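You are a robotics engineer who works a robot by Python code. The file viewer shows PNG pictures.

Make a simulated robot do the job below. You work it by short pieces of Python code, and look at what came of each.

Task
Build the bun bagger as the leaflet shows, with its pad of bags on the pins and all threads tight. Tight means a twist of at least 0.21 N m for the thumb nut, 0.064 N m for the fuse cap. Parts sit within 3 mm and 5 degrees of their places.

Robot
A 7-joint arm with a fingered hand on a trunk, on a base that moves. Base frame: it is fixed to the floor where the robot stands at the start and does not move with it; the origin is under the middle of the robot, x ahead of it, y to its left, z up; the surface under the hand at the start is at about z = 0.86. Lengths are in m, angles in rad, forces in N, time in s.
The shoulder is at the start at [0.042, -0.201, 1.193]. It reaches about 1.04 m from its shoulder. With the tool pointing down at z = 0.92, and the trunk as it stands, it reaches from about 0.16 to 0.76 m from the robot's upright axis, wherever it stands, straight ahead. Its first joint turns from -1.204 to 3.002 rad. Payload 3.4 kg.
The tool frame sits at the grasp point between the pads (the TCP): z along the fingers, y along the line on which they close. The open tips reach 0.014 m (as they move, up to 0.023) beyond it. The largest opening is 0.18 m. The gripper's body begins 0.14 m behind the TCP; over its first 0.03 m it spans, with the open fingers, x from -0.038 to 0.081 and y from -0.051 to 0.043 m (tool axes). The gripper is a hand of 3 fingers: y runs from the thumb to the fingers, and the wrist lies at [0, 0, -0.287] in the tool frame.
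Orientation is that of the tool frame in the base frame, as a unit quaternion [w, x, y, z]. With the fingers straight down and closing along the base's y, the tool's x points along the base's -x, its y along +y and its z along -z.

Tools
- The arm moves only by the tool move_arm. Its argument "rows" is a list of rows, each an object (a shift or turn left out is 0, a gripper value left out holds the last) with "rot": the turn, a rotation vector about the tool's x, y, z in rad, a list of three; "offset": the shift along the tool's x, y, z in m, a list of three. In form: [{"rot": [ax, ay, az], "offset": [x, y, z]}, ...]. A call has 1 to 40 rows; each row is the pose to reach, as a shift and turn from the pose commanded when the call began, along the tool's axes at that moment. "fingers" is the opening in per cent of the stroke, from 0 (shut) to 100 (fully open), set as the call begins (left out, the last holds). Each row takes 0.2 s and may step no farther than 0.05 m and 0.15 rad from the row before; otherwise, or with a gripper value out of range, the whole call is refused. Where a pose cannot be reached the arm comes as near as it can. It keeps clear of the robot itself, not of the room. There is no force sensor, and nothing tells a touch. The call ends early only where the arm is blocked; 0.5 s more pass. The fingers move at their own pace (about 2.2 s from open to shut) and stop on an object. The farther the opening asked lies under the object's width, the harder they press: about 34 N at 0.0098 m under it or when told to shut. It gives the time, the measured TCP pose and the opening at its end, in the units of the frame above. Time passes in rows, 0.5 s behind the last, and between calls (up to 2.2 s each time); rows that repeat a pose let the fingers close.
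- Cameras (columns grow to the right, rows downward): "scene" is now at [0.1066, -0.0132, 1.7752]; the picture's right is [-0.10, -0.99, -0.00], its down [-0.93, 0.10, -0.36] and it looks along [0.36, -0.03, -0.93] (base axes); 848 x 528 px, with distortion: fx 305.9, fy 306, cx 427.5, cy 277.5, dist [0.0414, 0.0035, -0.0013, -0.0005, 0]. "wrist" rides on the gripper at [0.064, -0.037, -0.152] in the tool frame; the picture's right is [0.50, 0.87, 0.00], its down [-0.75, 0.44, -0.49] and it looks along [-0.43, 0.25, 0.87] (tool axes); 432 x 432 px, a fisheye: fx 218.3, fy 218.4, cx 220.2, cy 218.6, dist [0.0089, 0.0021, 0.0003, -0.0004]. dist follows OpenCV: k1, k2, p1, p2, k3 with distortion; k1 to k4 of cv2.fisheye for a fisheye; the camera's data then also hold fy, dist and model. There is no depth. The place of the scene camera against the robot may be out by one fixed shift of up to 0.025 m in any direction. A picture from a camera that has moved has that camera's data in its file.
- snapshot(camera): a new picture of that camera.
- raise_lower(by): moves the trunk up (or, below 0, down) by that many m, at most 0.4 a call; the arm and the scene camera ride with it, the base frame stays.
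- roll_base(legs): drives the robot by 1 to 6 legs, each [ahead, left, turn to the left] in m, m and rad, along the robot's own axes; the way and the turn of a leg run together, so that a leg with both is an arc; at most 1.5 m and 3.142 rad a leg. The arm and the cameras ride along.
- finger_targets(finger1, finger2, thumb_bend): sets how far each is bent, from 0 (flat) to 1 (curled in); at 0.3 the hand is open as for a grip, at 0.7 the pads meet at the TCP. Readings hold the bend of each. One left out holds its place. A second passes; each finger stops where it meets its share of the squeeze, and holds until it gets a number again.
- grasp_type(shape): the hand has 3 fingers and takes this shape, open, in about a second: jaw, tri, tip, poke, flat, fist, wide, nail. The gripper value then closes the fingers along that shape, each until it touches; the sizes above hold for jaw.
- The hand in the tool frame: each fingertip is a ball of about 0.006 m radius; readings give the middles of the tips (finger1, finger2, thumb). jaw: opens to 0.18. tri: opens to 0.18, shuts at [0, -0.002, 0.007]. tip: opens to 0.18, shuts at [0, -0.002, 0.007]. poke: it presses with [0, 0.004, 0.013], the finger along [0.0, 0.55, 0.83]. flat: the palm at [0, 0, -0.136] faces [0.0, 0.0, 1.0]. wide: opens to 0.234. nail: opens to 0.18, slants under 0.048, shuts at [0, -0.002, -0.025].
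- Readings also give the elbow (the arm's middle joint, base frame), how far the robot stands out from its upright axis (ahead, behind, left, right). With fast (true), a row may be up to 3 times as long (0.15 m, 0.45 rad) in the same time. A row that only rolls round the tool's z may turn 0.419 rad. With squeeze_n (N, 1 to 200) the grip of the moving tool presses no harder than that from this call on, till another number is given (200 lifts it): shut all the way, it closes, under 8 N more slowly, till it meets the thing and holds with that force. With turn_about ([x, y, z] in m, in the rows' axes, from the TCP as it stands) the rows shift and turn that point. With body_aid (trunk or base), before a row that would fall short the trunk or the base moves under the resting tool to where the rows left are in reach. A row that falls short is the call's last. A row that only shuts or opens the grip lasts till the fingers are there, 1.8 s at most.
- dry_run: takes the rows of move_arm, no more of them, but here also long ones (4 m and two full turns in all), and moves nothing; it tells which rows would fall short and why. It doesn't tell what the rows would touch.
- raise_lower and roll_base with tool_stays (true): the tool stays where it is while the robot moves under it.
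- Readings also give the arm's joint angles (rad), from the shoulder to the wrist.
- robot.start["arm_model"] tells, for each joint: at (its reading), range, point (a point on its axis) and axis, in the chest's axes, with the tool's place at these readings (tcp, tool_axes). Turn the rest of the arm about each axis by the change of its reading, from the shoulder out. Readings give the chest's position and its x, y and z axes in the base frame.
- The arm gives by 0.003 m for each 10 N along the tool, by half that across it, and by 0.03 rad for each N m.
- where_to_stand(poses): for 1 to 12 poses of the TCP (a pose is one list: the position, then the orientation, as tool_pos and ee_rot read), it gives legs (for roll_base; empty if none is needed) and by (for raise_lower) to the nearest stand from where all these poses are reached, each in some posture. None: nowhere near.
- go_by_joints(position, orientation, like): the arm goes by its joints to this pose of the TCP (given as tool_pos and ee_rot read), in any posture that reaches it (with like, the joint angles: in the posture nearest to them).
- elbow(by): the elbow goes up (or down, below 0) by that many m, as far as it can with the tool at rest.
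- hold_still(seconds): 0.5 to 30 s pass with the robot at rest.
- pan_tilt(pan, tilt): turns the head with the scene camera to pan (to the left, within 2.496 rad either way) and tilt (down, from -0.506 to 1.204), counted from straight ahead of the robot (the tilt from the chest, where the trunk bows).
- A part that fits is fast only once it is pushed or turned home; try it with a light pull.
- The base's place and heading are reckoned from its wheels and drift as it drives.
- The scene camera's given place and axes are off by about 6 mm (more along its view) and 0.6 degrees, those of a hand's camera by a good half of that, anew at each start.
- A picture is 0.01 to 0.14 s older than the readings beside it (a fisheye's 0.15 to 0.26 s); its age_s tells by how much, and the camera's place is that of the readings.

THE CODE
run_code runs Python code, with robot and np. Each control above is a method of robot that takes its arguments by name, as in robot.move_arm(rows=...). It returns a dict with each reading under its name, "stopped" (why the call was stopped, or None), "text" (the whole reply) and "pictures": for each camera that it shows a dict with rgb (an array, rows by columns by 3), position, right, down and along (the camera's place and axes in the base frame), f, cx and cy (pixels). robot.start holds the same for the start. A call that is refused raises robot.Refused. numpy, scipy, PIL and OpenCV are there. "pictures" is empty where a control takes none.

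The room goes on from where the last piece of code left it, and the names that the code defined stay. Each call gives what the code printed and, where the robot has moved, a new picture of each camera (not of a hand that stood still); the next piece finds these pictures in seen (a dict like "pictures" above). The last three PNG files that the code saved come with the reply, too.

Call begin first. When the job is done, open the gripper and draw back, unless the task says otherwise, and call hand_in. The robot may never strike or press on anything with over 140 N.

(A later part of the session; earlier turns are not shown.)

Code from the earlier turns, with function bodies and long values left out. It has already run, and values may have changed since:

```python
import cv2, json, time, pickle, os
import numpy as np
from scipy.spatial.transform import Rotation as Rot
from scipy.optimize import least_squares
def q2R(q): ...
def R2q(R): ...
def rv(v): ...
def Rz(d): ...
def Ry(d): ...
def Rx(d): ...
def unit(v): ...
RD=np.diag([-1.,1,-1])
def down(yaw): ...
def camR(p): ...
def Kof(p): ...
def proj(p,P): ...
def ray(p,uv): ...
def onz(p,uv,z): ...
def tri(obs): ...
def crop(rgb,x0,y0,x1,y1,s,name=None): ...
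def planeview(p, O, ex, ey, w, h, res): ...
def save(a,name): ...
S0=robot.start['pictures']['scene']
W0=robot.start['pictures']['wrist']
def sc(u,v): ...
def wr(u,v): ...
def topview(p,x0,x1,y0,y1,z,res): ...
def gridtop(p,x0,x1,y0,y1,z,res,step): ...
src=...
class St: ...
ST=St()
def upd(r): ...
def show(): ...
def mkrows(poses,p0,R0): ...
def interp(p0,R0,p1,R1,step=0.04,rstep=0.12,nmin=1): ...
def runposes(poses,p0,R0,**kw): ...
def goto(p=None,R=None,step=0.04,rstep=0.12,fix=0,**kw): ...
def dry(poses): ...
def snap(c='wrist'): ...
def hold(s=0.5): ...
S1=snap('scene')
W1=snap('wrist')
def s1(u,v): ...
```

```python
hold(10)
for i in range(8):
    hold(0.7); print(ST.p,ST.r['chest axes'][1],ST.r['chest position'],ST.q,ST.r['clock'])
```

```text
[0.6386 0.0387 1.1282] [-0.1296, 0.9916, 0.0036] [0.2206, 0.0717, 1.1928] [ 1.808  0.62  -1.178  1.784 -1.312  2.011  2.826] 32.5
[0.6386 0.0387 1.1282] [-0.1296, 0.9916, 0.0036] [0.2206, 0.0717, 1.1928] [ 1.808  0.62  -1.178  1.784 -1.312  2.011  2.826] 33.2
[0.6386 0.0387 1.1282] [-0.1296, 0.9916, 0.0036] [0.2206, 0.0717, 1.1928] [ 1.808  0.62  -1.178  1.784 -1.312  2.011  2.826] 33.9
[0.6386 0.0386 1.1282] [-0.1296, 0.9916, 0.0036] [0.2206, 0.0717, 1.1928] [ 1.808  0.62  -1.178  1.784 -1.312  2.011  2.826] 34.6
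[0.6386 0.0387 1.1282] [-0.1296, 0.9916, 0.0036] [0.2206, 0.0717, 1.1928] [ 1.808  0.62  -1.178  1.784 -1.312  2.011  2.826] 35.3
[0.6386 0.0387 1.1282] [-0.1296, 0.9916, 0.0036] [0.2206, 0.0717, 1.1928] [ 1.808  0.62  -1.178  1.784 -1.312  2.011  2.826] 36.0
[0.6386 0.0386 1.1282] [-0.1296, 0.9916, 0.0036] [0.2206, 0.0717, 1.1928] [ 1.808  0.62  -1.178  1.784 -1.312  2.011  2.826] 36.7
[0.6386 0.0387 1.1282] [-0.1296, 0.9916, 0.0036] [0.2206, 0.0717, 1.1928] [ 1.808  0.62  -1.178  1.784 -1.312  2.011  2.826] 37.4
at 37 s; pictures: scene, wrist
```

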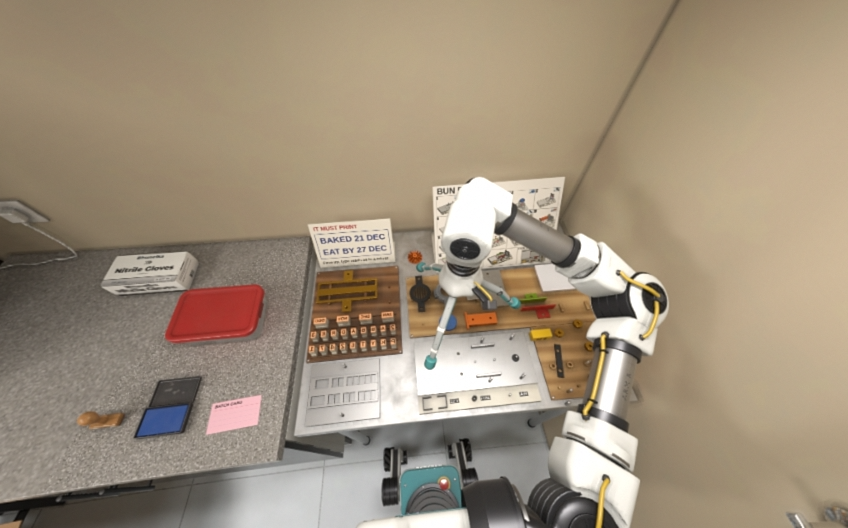

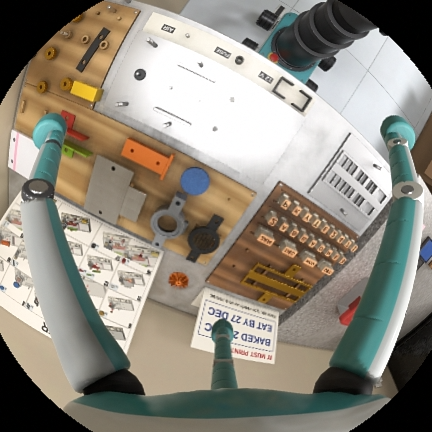

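```python
src = r'''
AM=robot.start['arm_model']
_q0=np.array(AM['at']); _P=np.array(AM['point']); _A=np.array([unit(a) for a in AM['axis']]); QR=np.array(AM['range'])
def fk(q,cp=None,cR=None,pts=False):
    cp=np.array(ST.r['chest position']) if cp is None else cp; cR=np.array(ST.r['chest axes']).T if cR is None else cR
    R=np.eye(3); t=np.zeros(3); J=[]
    for i in range(7):
        J.append(cp+cR@(R@_P[i]+t))
        Ri=rv(_A[i]*(q[i]-_q0[i])); t=t+R@(_P[i]-Ri@_P[i]); R=R@Ri
    p=cp+cR@(R@np.array(AM['tcp'])+t); RR=cR@R@np.array(AM['tool_axes']).T
    return (p,RR,np.array(J)) if pts else (p,RR)
def ik(p,R,q0=None,dz=0,wq=0.003):
    q0=ST.q if q0 is None else q0
    cp=np.array(ST.r['chest position'])+[0,0,dz]; cR=np.array(ST.r['chest axes']).T
    q0=np.clip(q0,QR[:,0]+.011,QR[:,1]-.011)
    def f(q):
        a,b=fk(q,cp,cR); return np.r_[a-p,0.3*Rot.from_matrix(b.T@R).as_rotvec(),wq*(q-q0)]
    s=least_squares(f,q0,bounds=(QR[:,0]+.01,QR[:,1]-.01)); return s.x,np.linalg.norm(s.fun[:6])
TH=7.7
RT=Rz(TH)
def T2B(p): return RT@np.array(p,float)
def B2T(p): return np.array(p,float)@RT
def settle(maxt=12,tol=0.00025):
    t=0; last=ST.p.copy(); n=0
    while t<maxt:
        hold(0.8); t+=0.8
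        n=n+1 if np.linalg.norm(ST.p-last)<tol else 0
        last=ST.p.copy()
        if n>=2: break
    return t
'''
open('/workdir/lib3.py','w').write(src); exec(src)
print(fk(ST.q,pts=True),ST.p,ST.R)
for n,P in dict(TL=[1.0713, 0.0798, 1.1393],TR=[1.1387, -0.3294,  1.1261],BL=[0.93,0.068,0.86],BR=[0.9811,-0.3426,0.86]).items(): print(n,B2T(P))
Rl=RT@Ry(-55)@RD
pl=T2B([0.84,-0.27,1.12])
print(dry([(pl,Rl)]))
print(ik(pl,Rl))
```

```text
(array([0.6343, 0.0419, 1.1303]), array([[-0.9923, -0.1243, -0.002 ],
       [-0.1243,  0.9923,  0.0014],
       [ 0.0018,  0.0016, -1.0001]]), array([[ 0.2522, -0.047 ,  1.192 ],
       [ 0.2619, -0.1213,  1.192 ],
       [ 0.3625, -0.1758,  1.2075],
       [ 0.6089, -0.2771,  1.2584],
       [ 0.6583, -0.1855,  1.3143],
       [ 0.6349,  0.0415,  1.4176],
       [ 0.6348,  0.0416,  1.3625]])) [0.6386 0.0387 1.1282] [[-0.992  -0.1257 -0.0065]
 [-0.1258  0.992   0.0076]
 [ 0.0055  0.0084 -0.9999]]
TL [ 1.0723 -0.0645  1.1393]
TR [ 1.0843 -0.479   1.1261]
BL [ 0.9307 -0.0572  0.86  ]
BR [ 0.9263 -0.471   0.86  ]
every row is in reach
fingertips at the last pose, as now bent (base frame): [[0.777, -0.096, 1.033], [0.913, -0.077, 1.23], [0.873, -0.292, 1.132]]
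(array([ 1.6626,  1.3262, -1.224 ,  2.0478, -2.041 ,  1.1712,  2.346 ]), np.float64(7.543173507846861e-05))
at 37 s; pictures: scene, wrist
```

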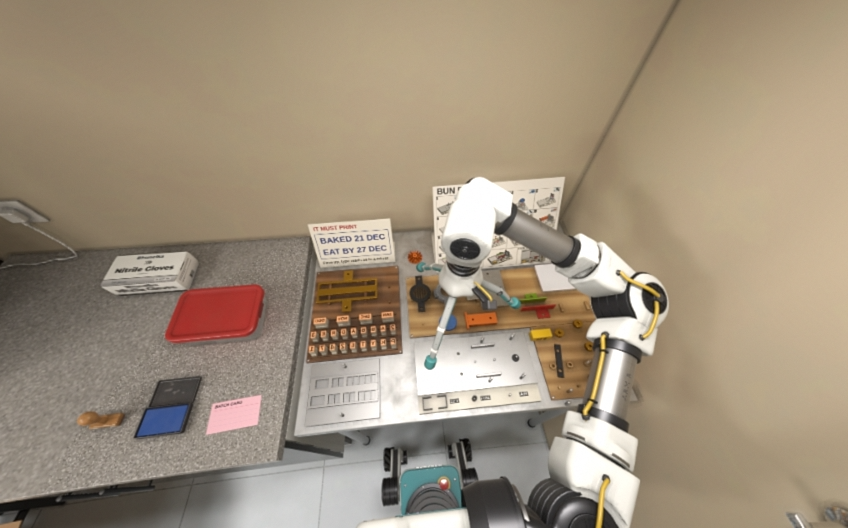

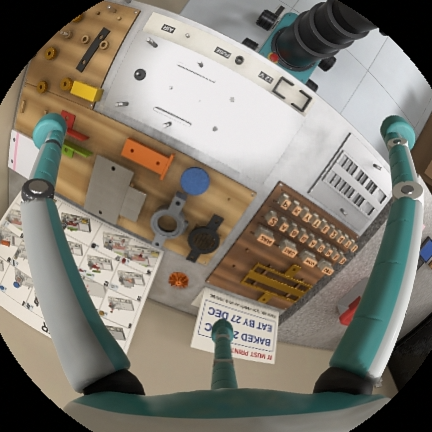

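```python
q,e=ik(pl,Rl); print(B2T(fk(q,pts=True)[2]))
def gsafe(p,R,chunk=4,step=0.025,rstep=0.08,lim=0.56,verbose=True,**kw):
    P=interp(ST.p,ST.R,np.array(p,float),R,step,rstep); p0,R0=ST.p,ST.R
    while P:
        ch=P[:chunk]; P=P[chunk:]
        r=upd(robot.move_arm(rows=mkrows(ch,p0,R0),**kw)); p0,R0=ch[-1]
        if verbose: print(B2T(ST.p),B2T(r['elbow']),r['stands out'][3],ST.q,r['chest axes'][1][2])
        if r['stopped'] or r['stands out'][3]>lim: print('halt'); return False
    return True
pl=T2B([0.84,-0.2,1.12])
gsafe(pl,Rl)
print(settle()); show()
```

```text
[[ 0.2436 -0.0804  1.192 ]
 [ 0.2433 -0.1553  1.192 ]
 [ 0.2708 -0.2674  1.1926]
 [ 0.3639 -0.5219  1.2053]
 [ 0.4632 -0.473   1.2466]
 [ 0.6047 -0.2699  1.2849]
 [ 0.6498 -0.2699  1.2533]]
[ 0.7    -0.0928  1.1266] [ 0.5078 -0.4132  1.3033] 0.539 [ 1.998  0.813 -1.41   1.901 -1.463  1.751  2.674] 0.0042
[ 0.7619 -0.1378  1.1245] [ 0.4722 -0.4549  1.2806] 0.58 [ 1.963  0.963 -1.401  2.014 -1.733  1.593  2.606] 0.0047
halt
1.6
p [ 0.7733 -0.0345  1.1244] z [ 0.553  0.07  -0.83 ] y [-0.129  0.992 -0.002] w 0.2239 q [ 1.963  0.963 -1.401  2.016 -1.733  1.593  2.608] elb [0.5271, -0.387, 1.2805] trunk [-0.304, 0.238] t 42.5
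at 42 s; pictures: scene, wrist
```

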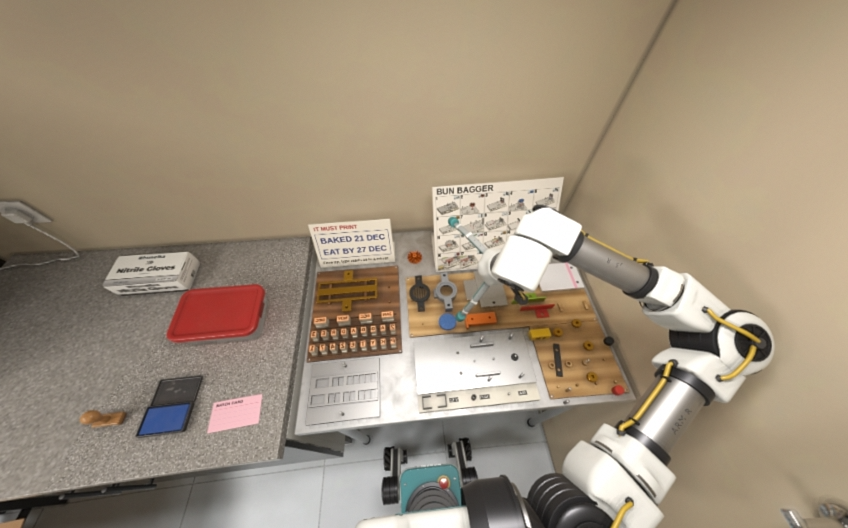

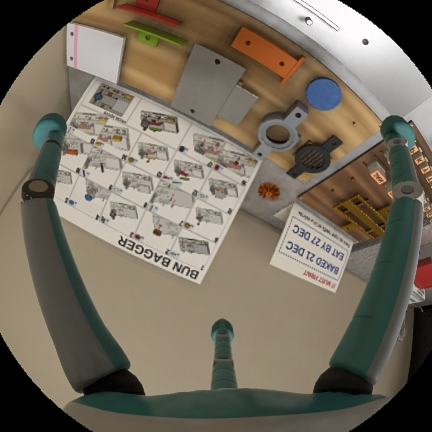

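```python
S=seen['scene']
print('counter corner',B2T(onz(S,(283,459),0.9)),'table corners',B2T(onz(S,(295,435),0.86)),B2T(onz(S,(636,400),0.86)))
r=upd(robot.roll_base(legs=[[-0.015,0.09,0]])); hold(15); print(settle()); show(); print(r['robot x, y, heading'],ST.r['robot x, y, heading'],B2T(ST.p))
```

```text
counter corner [0.3999 0.385  0.9   ] table corners [0.4553 0.3783 0.86  ] [ 0.4465 -0.5723  0.86  ]
1.6
p [0.748  0.0379 1.124 ] z [ 0.552  0.07  -0.831] y [-0.122  0.993  0.003] w 0.2239 q [ 1.96   0.979 -1.398  2.016 -1.73   1.59   2.597] elb [0.4974, -0.3105, 1.278] trunk [-0.304, 0.238] t 61.2
[0.167, 0.1547, 0.123] [0.1668, 0.155, 0.123] [ 0.7463 -0.0627  1.124 ]
at 61 s; pictures: scene, wrist
```

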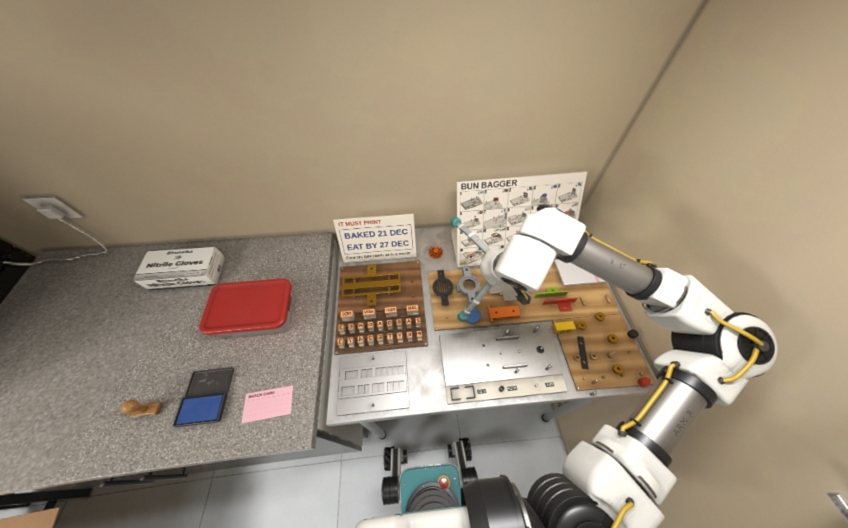

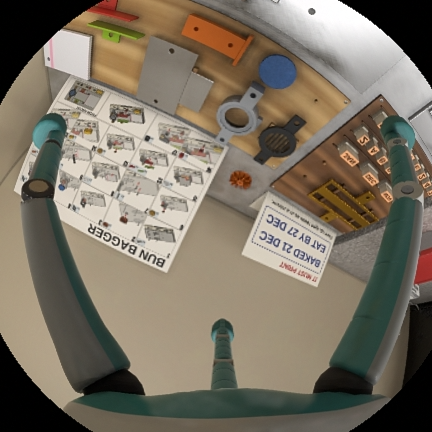

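```python
LIM=0.655
Wa=snap()
gsafe(T2B([0.84,-0.2,1.10]),RT@Ry(-45)@RD,lim=LIM); settle(); Wb=snap()
gsafe(T2B([0.86,-0.28,1.10]),RT@Ry(-45)@RD,lim=LIM); settle(); Wc=snap()
save(np.hstack([crop(w,0,0,432,432,1.5) for w in (Wa,Wb,Wc)]),'a.png')
```

```text
[ 0.8006 -0.1406  1.1105] [ 0.4025 -0.413   1.2436] 0.622 [ 1.868  1.152 -1.391  1.967 -1.848  1.408  2.393] 0.0054
[ 0.8401 -0.1983  1.0999] [ 0.3757 -0.4278  1.2284] 0.637 [ 1.778  1.244 -1.393  1.887 -1.906  1.22   2.248] 0.0056
[ 0.859  -0.2818  1.102 ] [ 0.3479 -0.4361  1.2206] 0.643 [ 1.733  1.321 -1.363  1.717 -1.813  1.141  1.991] 0.0061
at 70 s; pictures: scene, wrist, a.png
```

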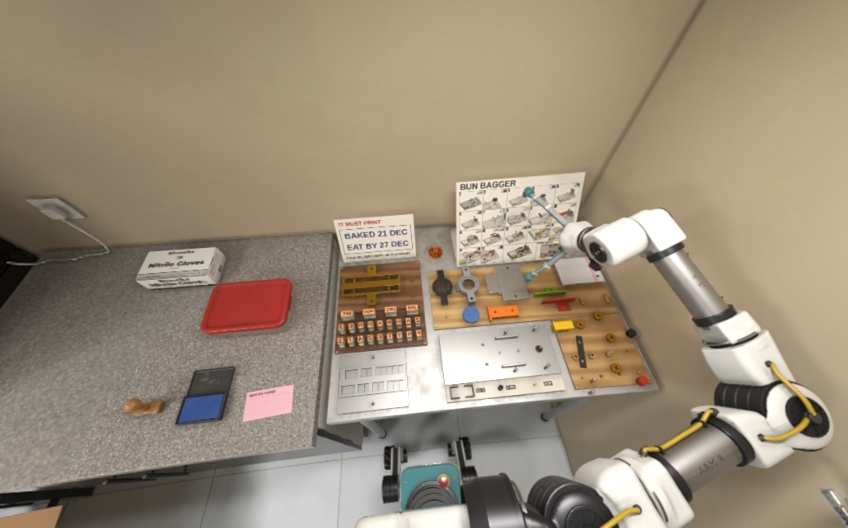

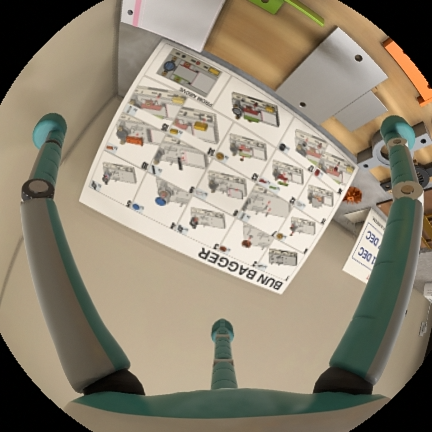

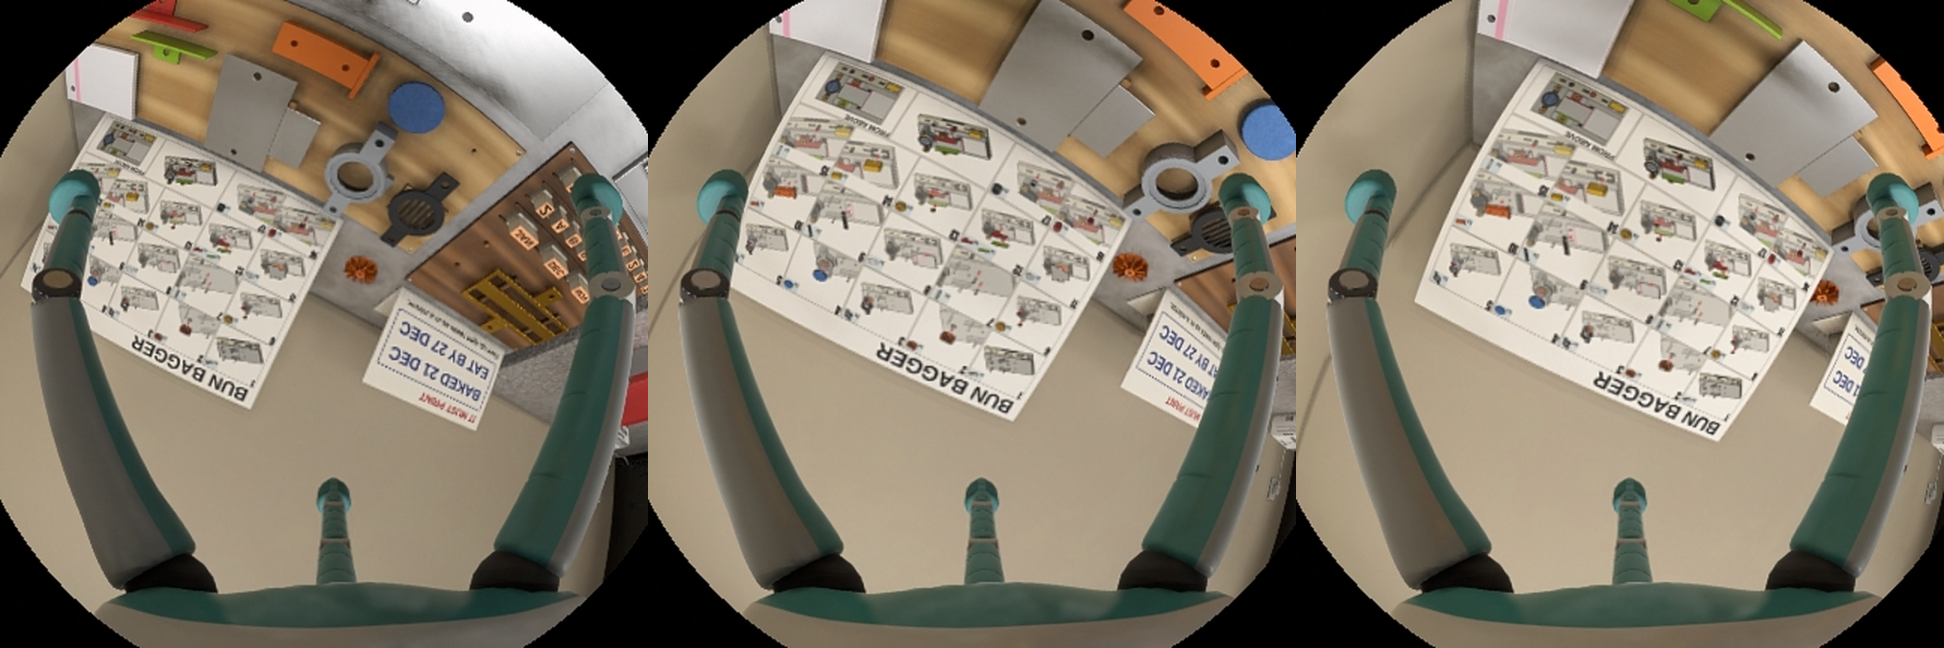

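```python
def h(i,u,v): return ([Wa,Wb,Wc][i],((u-648*i)/1.5-.17,v/1.5-.17))
TL,e=tri([h(0,250,410),h(1,1013,421),h(2,1720,441)]); print(B2T(TL),e)
TR,e=tri([h(0,21,287),h(2,1415,302)]); print(B2T(TR),e)
BL,e=tri([h(0,340,219),h(1,1130,222),h(2,1832,250)]); print(B2T(BL),e)
BR,e=tri([h(0,107,113),h(1,828,52),h(2,1538,58)]); print(B2T(BR),e)
ex=unit((TR-TL)+(BR-BL)); ey=(BL-TL); ey=unit(ey-ex*(ey@ex)); print(B2T(ex),B2T(ey),np.linalg.norm(TR-TL),np.linalg.norm(BL-TL))
save(planeview(Wc,TL-0.01*ex-0.01*ey,ex,ey,0.44,0.35,0.0003),'a.png')
```

```text
[ 1.0711 -0.0403  1.1238] [0.95, 0.64, 0.7]
[ 1.0728 -0.4574  1.1228] [0.22, 0.32]
[ 0.9231 -0.0436  0.8696] [1.2, 1.88, 0.72]
[ 0.931  -0.4625  0.8547] [0.5, 1.21, 0.65]
[ 0.0115 -0.9998 -0.0191] [-0.5035  0.0107 -0.8639] 0.41709451468964964 0.294166651830592
at 70 s; pictures: a.png
```

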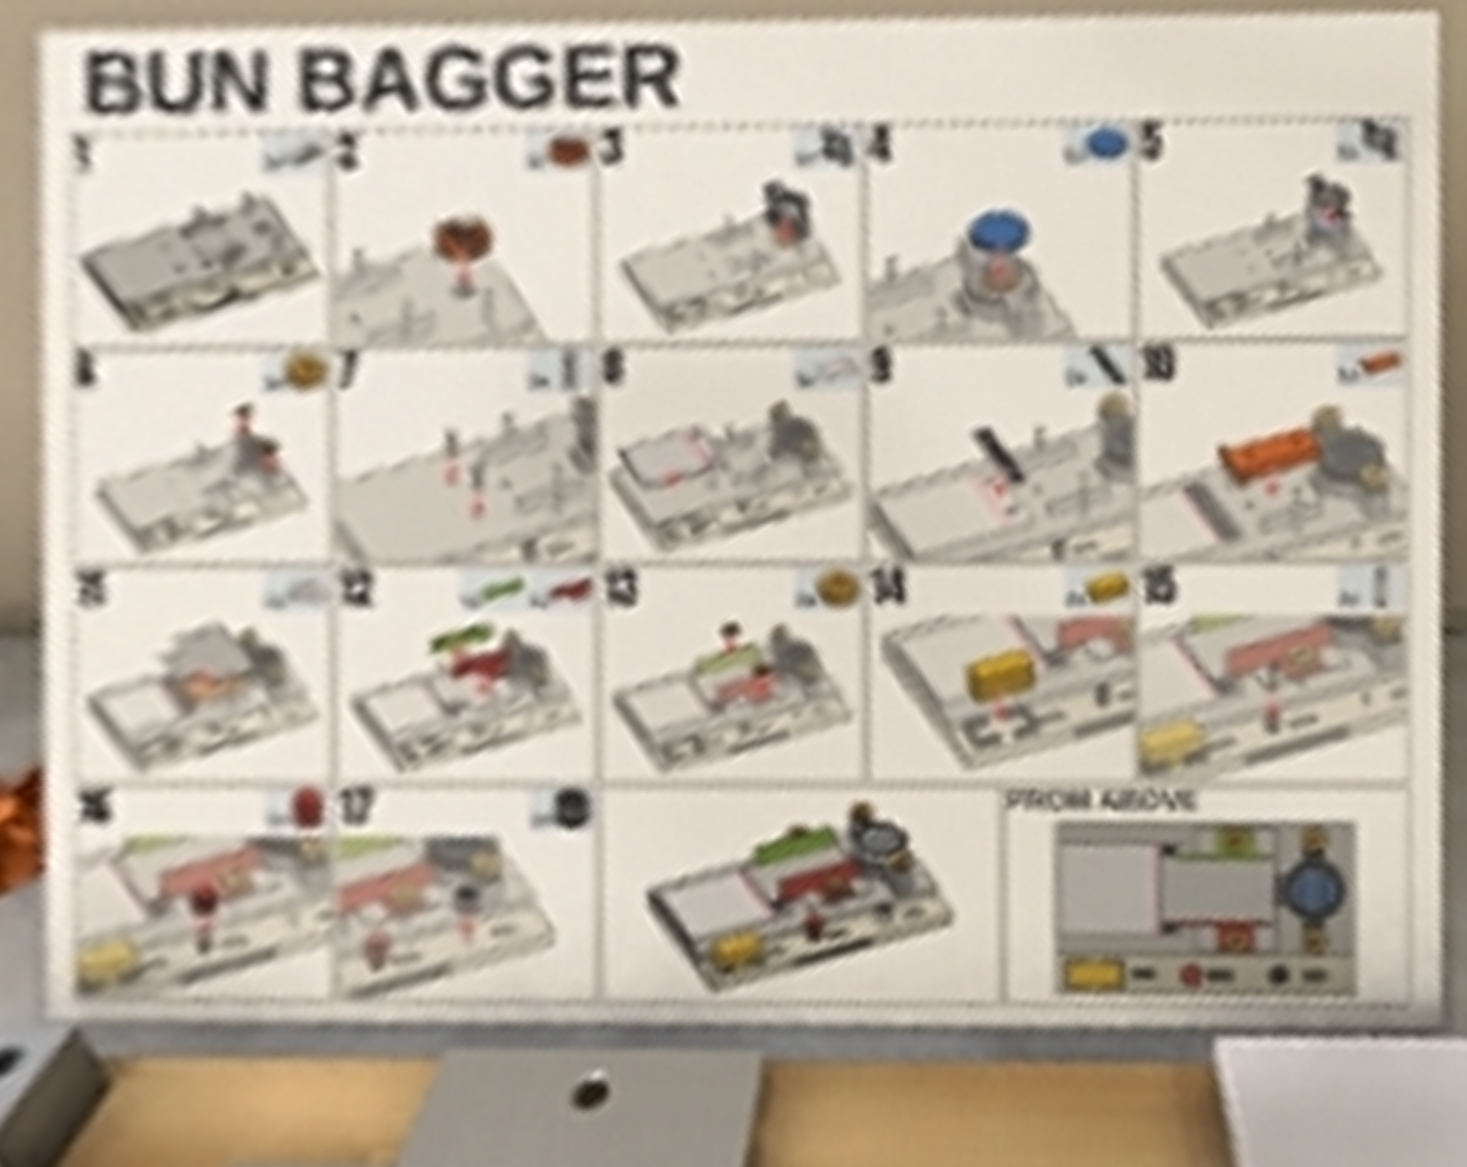

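```python
LO=T2B([1.0715,-0.040,1.123]); LX=T2B(unit([0.005,-1,0])); LY=T2B(unit([-0.5,0,-0.866])); LY=unit(LY-LX*(LY@LX)); LN=np.cross(LX,LY) # LN into the sheet
print(B2T(LN))
Rl=RT@Ry(-60)@RD
def lp(u,v,d): return LO+u*LX+v*LY-d*LN
for u,v in [(0.04,0.02),(0.24,0.02),(0.04,0.12),(0.26,0.12)]:
    P=lp(u,v,0.02); q,e=ik(P,Rl); print(B2T(P),e,B2T(fk(q,pts=True)[2][3]),[B2T(P+Rl@np.array(t)).round(3) for t in ST.r['fingertips']])
```

```text
[ 0.866   0.0043 -0.5   ]
[ 1.0444 -0.0801  1.1157] 4.422775182232905e-05 [ 0.5275 -0.3144  1.2199] [array([ 0.971, -0.011,  1.02 ]), array([ 1.09 , -0.01 ,  1.228]), array([ 1.031, -0.218,  1.124])]
[ 1.0454 -0.2801  1.1157] 3.944527441214173e-05 [ 0.4583 -0.3825  1.2082] [array([ 0.972, -0.211,  1.02 ]), array([ 1.091, -0.21 ,  1.228]), array([ 1.032, -0.418,  1.124])]
[ 0.9944 -0.0804  1.0291] 6.628864247073094e-05 [ 0.5012 -0.3434  1.1749] [array([ 0.921, -0.011,  0.933]), array([ 1.04 , -0.011,  1.141]), array([ 0.981, -0.218,  1.037])]
[ 0.9955 -0.3004  1.0291] 3.0650718566387815e-05 [ 0.4082 -0.4143  1.1843] [array([ 0.922, -0.231,  0.933]), array([ 1.042, -0.231,  1.141]), array([ 0.982, -0.438,  1.037])]
at 70 s; pictures: none, as the robot has not moved
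```

```python
LP=[]
def lshot(P,R):
    ok=gsafe(P,R,lim=LIM,verbose=False,chunk=6); settle(); LP.append(snap()); return ok
ok=lshot(lp(0.27,0.02,0.05),Rl)
for u,v in [(0.31,0.02),(0.24,0.02),(0.16,0.02),(0.08,0.02),(0.02,0.02),(0.02,0.085),(0.08,0.085),(0.16,0.09),(0.24,0.1),(0.31,0.1)]:
    if not ok: break
    ok=lshot(lp(u,v,0.015),Rl)
print(len(LP)); show()
save(planeview(LP[4],LO,LX,LY,0.25,0.16,0.00017),'a.png')
```

```text
11
p [ 1.0484 -0.2119  1.0466] z [ 0.856  0.117 -0.504] y [-0.134  0.991  0.001] w 0.2239 q [ 1.538  1.152 -1.429  1.262 -1.789  0.571  1.756] elb [0.4602, -0.3516, 1.1938] trunk [-0.317, 0.225] t 110.8
at 111 s; pictures: scene, wrist, a.png
```

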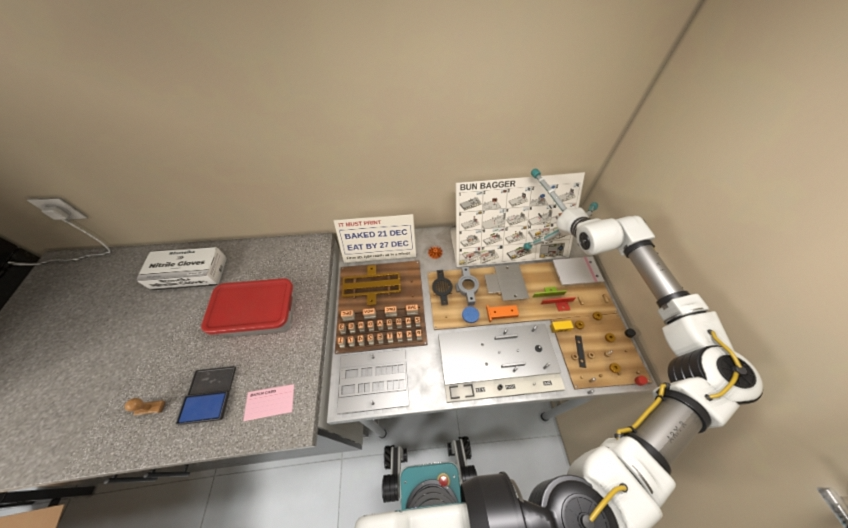

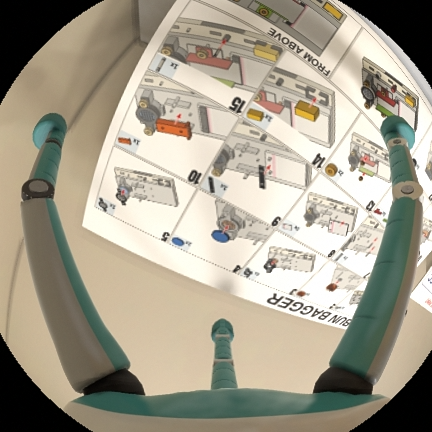

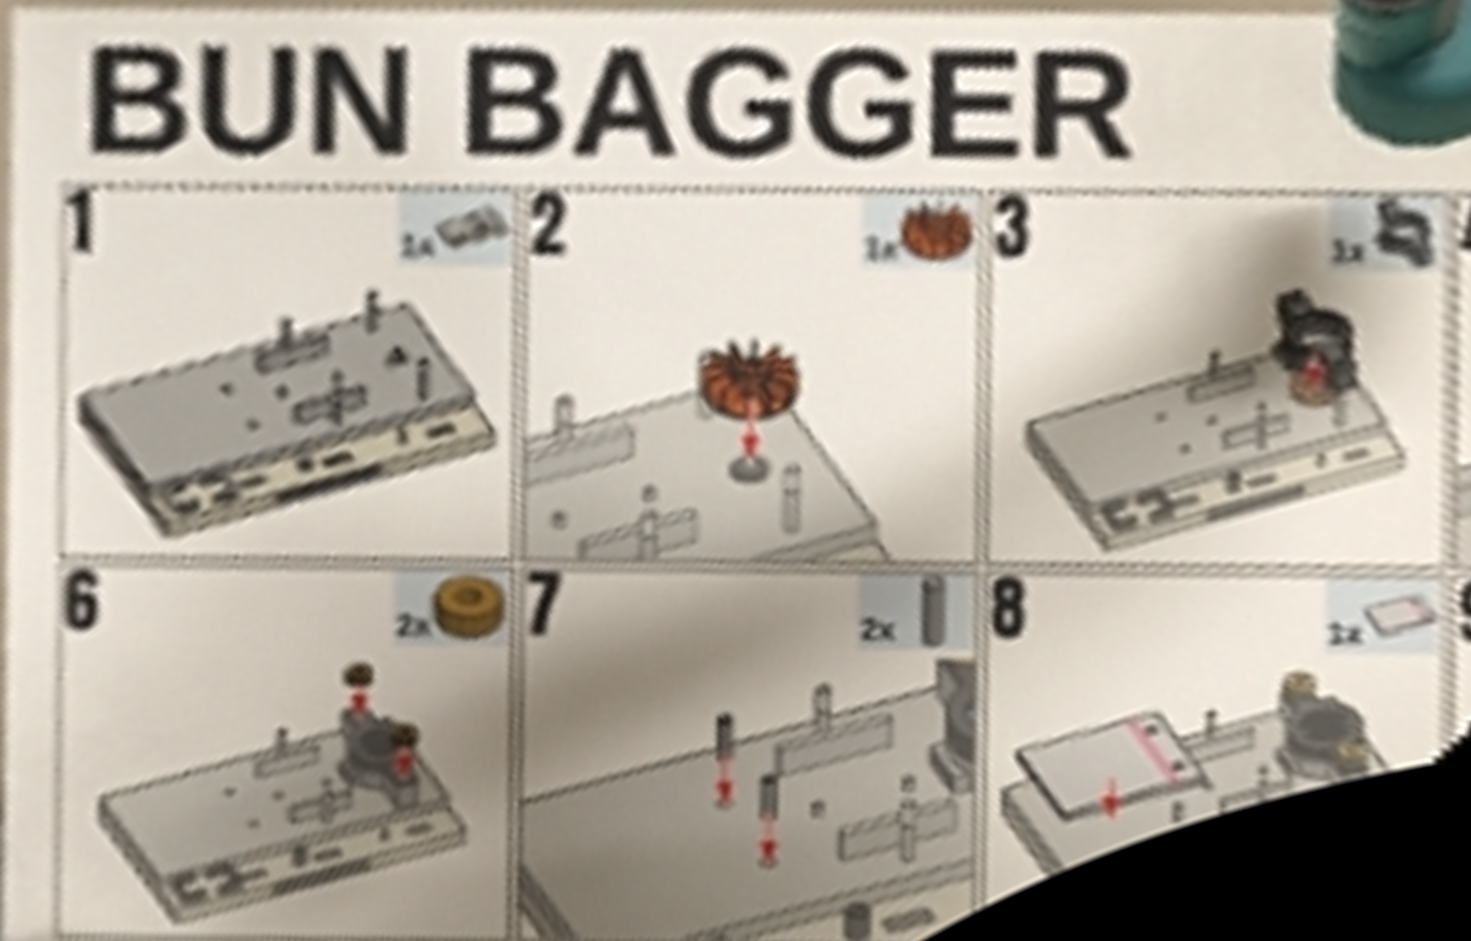

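```python
# closed fingers, hand level: camera below looks at the lower rows from near
gsafe(lp(0.29,0.06,0.08),Rl,lim=LIM,verbose=False)
upd(robot.move_arm(rows=[{'offset':[0,0,0],'rot':[0,0,0]}]*2,fingers=0)); hold(1.5); print(ST.r['fingertips'])
Rl2=RT@Ry(-85)@RD
for u,v in [(0.29,0.1),(0.02,0.1)]:
    P=lp(u,v,0.035); q,e=ik(P,Rl2); print(B2T(P),e,B2T(fk(q,pts=True)[2][3:]),'cam',B2T(P+Rl2@np.array([0.064,-0.037,-0.152])))
```

```text
[[0.0044, 0.0052, 0.0068], [-0.0031, 0.006, 0.0071], [-0.0001, 0.0003, 0.004]]
[ 0.9926 -0.3304  1.0539] 0.00024703269261802847 [[ 0.358  -0.4195  1.0928]
 [ 0.4758 -0.4264  1.0965]
 [ 0.7066 -0.3305  1.0792]
 [ 0.7614 -0.3305  1.0744]] cam [ 0.8356 -0.3674  1.0034]
[ 0.9913 -0.0604  1.0539] 0.0011861165356622802 [[ 0.4158  0.0579  0.8978]
 [ 0.5206  0.0105  0.9245]
 [ 0.7051 -0.0614  1.0779]
 [ 0.7599 -0.0613  1.0733]] cam [ 0.8343 -0.0974  1.0034]
at 120 s; pictures: scene, wrist
```

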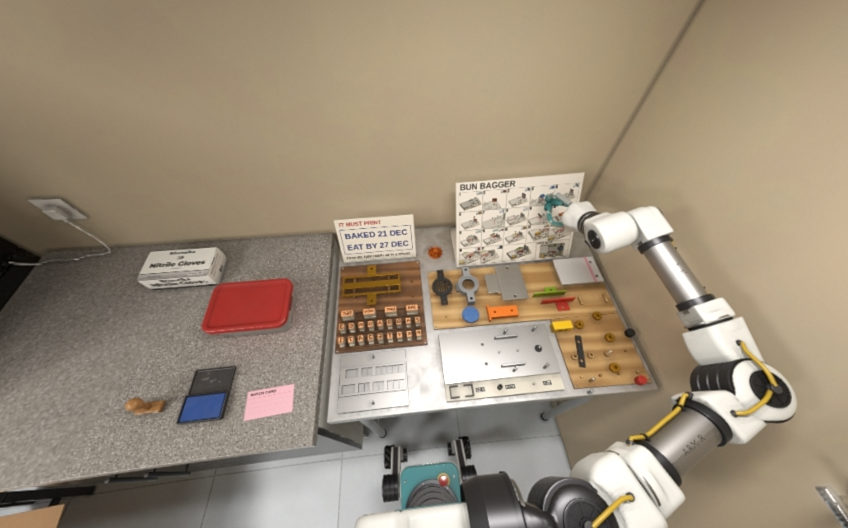

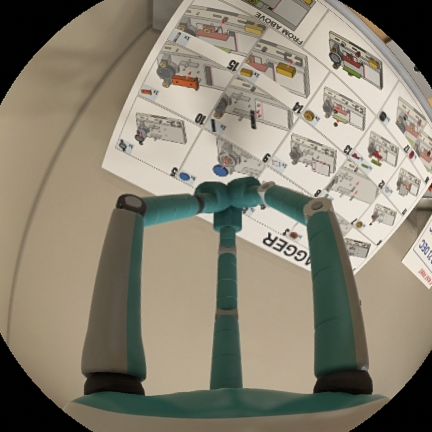

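```python
Rl2=RT@Ry(-68)@RD
ok=True
for u,v in [(0.34,0.11),(0.34,0.17),(0.28,0.17),(0.22,0.17),(0.15,0.165),(0.08,0.16),(0.02,0.16),(0.02,0.11),(0.10,0.11),(0.18,0.11),(0.26,0.11),(0.26,0.04),(0.33,0.04),(0.33,-0.01),(0.26,-0.01),(0.18,-0.01)]:
    if not ok: break
    ok=lshot(lp(u,v,0.03),Rl2)
    if ST.r['elbow'][2]<1.05: print('elbow low'); break
print(len(LP)); show()
pickle.dump(LP,open('/workdir/LP.pkl','wb'))
```

```text
27
p [ 1.0711 -0.0764  1.1465] z [ 0.917  0.124 -0.379] y [-0.134  0.991 -0.001] w 0.0001 q [ 1.588  0.967 -1.279  1.395 -2.215  0.754  2.168] elb [0.5123, -0.3079, 1.2097] trunk [-0.317, 0.225] t 178.3
at 178 s; pictures: scene, wrist
```

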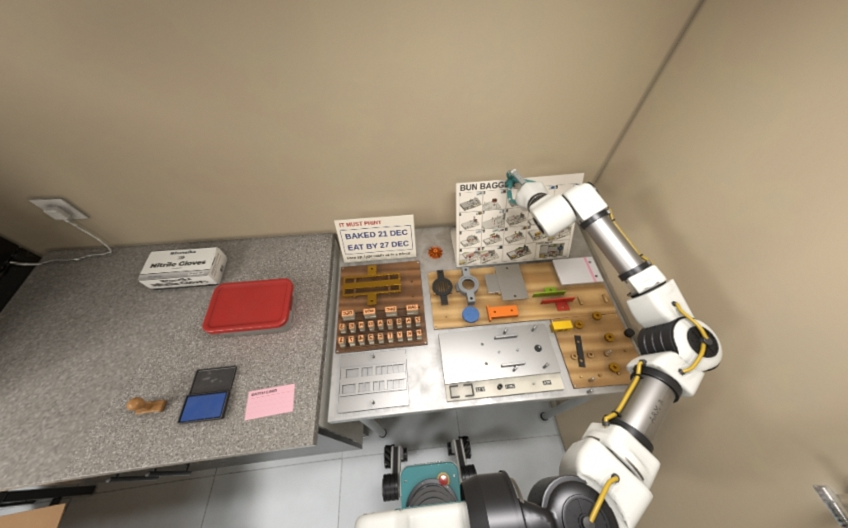

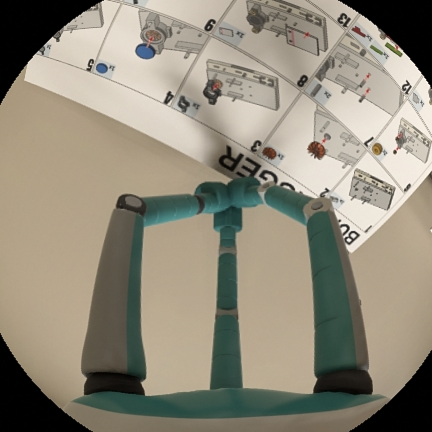

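```python
def validmask(p):
    a=np.asarray(p['rgb']).astype(int)
    yy,xx=np.mgrid[:432,:432]
    m=(np.hypot(xx-220,yy-218)<245)&(xx>2)&(xx<429)&(yy>2)
    f=np.zeros((432,432),np.uint8)
    if p['closed']:
        cv2.fillPoly(f,[np.array([(78,432),(82,370),(100,250),(112,190),(190,188),(200,174),(270,172),(335,195),(360,280),(380,432)])],1)
    else:
        cv2.fillPoly(f,[np.array([(0,432),(0,180),(25,110),(70,108),(72,140),(60,200),(90,290),(145,380),(205,380),(205,312),(240,312),(245,380),(315,370),(365,290),(388,190),(375,112),(420,110),(432,432)])],1)
    return (m&(f==0)).astype(np.float32)
for i,p in enumerate(LP): p['closed']=i>=11; p['mask']=validmask(p)
def fuse(u0,v0,w,hh,res=0.00016,K=8):
    O=LO+u0*LX+v0*LY; items=[]
    u=(np.arange(int(round(w/res)))+.5)*res; v=(np.arange(int(round(hh/res)))+.5)*res
    P=O+u[None,:,None]*LX+v[:,None,None]*LY
    for p in LP:
        m=proj(p,P).astype(np.float32)
        mk=cv2.remap(p['mask'],m[...,0],m[...,1],cv2.INTER_NEAREST)
        if mk.mean()<0.93: continue
        c=m.shape[0]//2; d=m.shape[1]//2
        J=np.c_[m[c,d+1]-m[c,d],m[c+1,d]-m[c,d]]; s=np.sqrt(abs(np.linalg.det(J)))
        items.append((s,cv2.remap(np.asarray(p['rgb']),m[...,0],m[...,1],cv2.INTER_CUBIC).astype(np.float32),mk))
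    items.sort(key=lambda t:-t[0]); items=items[:K]
    def flat(im):
        g=im.max(2); bg=cv2.GaussianBlur(cv2.dilate(cv2.GaussianBlur(g,(0,0),3),np.ones((121,121))),(0,0),35); return im/bg[...,None]*245
    ref=flat(items[0][1]); g0=cv2.GaussianBlur(ref.mean(2),(0,0),3); g0=g0-cv2.GaussianBlur(g0,(0,0),25)
    acc=ref*items[0][2][...,None]+1e-3*ref; W=items[0][2]+1e-3; n=1
    for s,im,mk in items[1:]:
        im=flat(im); g=cv2.GaussianBlur(im.mean(2),(0,0),3); g=g-cv2.GaussianBlur(g,(0,0),25)
        sh,_=cv2.phaseCorrelate(cv2.GaussianBlur(g0,(0,0),2),cv2.GaussianBlur(g,(0,0),2))
        H=np.eye(3,dtype=np.float32); H[0,2],H[1,2]=sh
        try: cc,H=cv2.findTransformECC(g0,g,H,cv2.MOTION_HOMOGRAPHY,(3,60,1e-5),mk.astype(np.uint8),5)
        except: continue
        if cc<0.85: continue
        sz=(g.shape[1],g.shape[0]); wi=cv2.warpPerspective(im,H,sz,flags=cv2.INTER_LINEAR|cv2.WARP_INVERSE_MAP); wm=cv2.warpPerspective(mk,H,sz,flags=cv2.INTER_NEAREST|cv2.WARP_INVERSE_MAP)*(s/items[0][0])**3
        acc+=wi*wm[...,None]; W+=wm; n+=1
    o=acc/W[...,None]; o=o+1.0*(o-cv2.GaussianBlur(o,(0,0),3.0))
    return np.clip(o,0,255)
def panel(i):
    r,c=divmod(i-1,5); return fuse(0.008+0.0795*c,0.029+0.0645*r,0.085,0.070)
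PAN={i:panel(i) for i in range(1,18)}
save(np.vstack([np.hstack([PAN[i] for i in row]) for row in ([1,3,4],[5,6,8])]),'a.png')
save(np.vstack([np.hstack([PAN[i] for i in row]) for row in ([9,10,11],[12,13,14])]),'b.png')
F1=fuse(0.168,0.223,0.125,0.070); F2=fuse(0.286,0.223,0.13,0.070)
top=np.hstack([PAN[i] for i in (15,16,17)]); bot=np.hstack([F1,F2]); wmin=min(top.shape[1],bot.shape[1])
save(np.vstack([top[:,:wmin],bot[:,:wmin]]),'c.png')
```

```text
at 178 s; pictures: a.png, b.png, c.png
```

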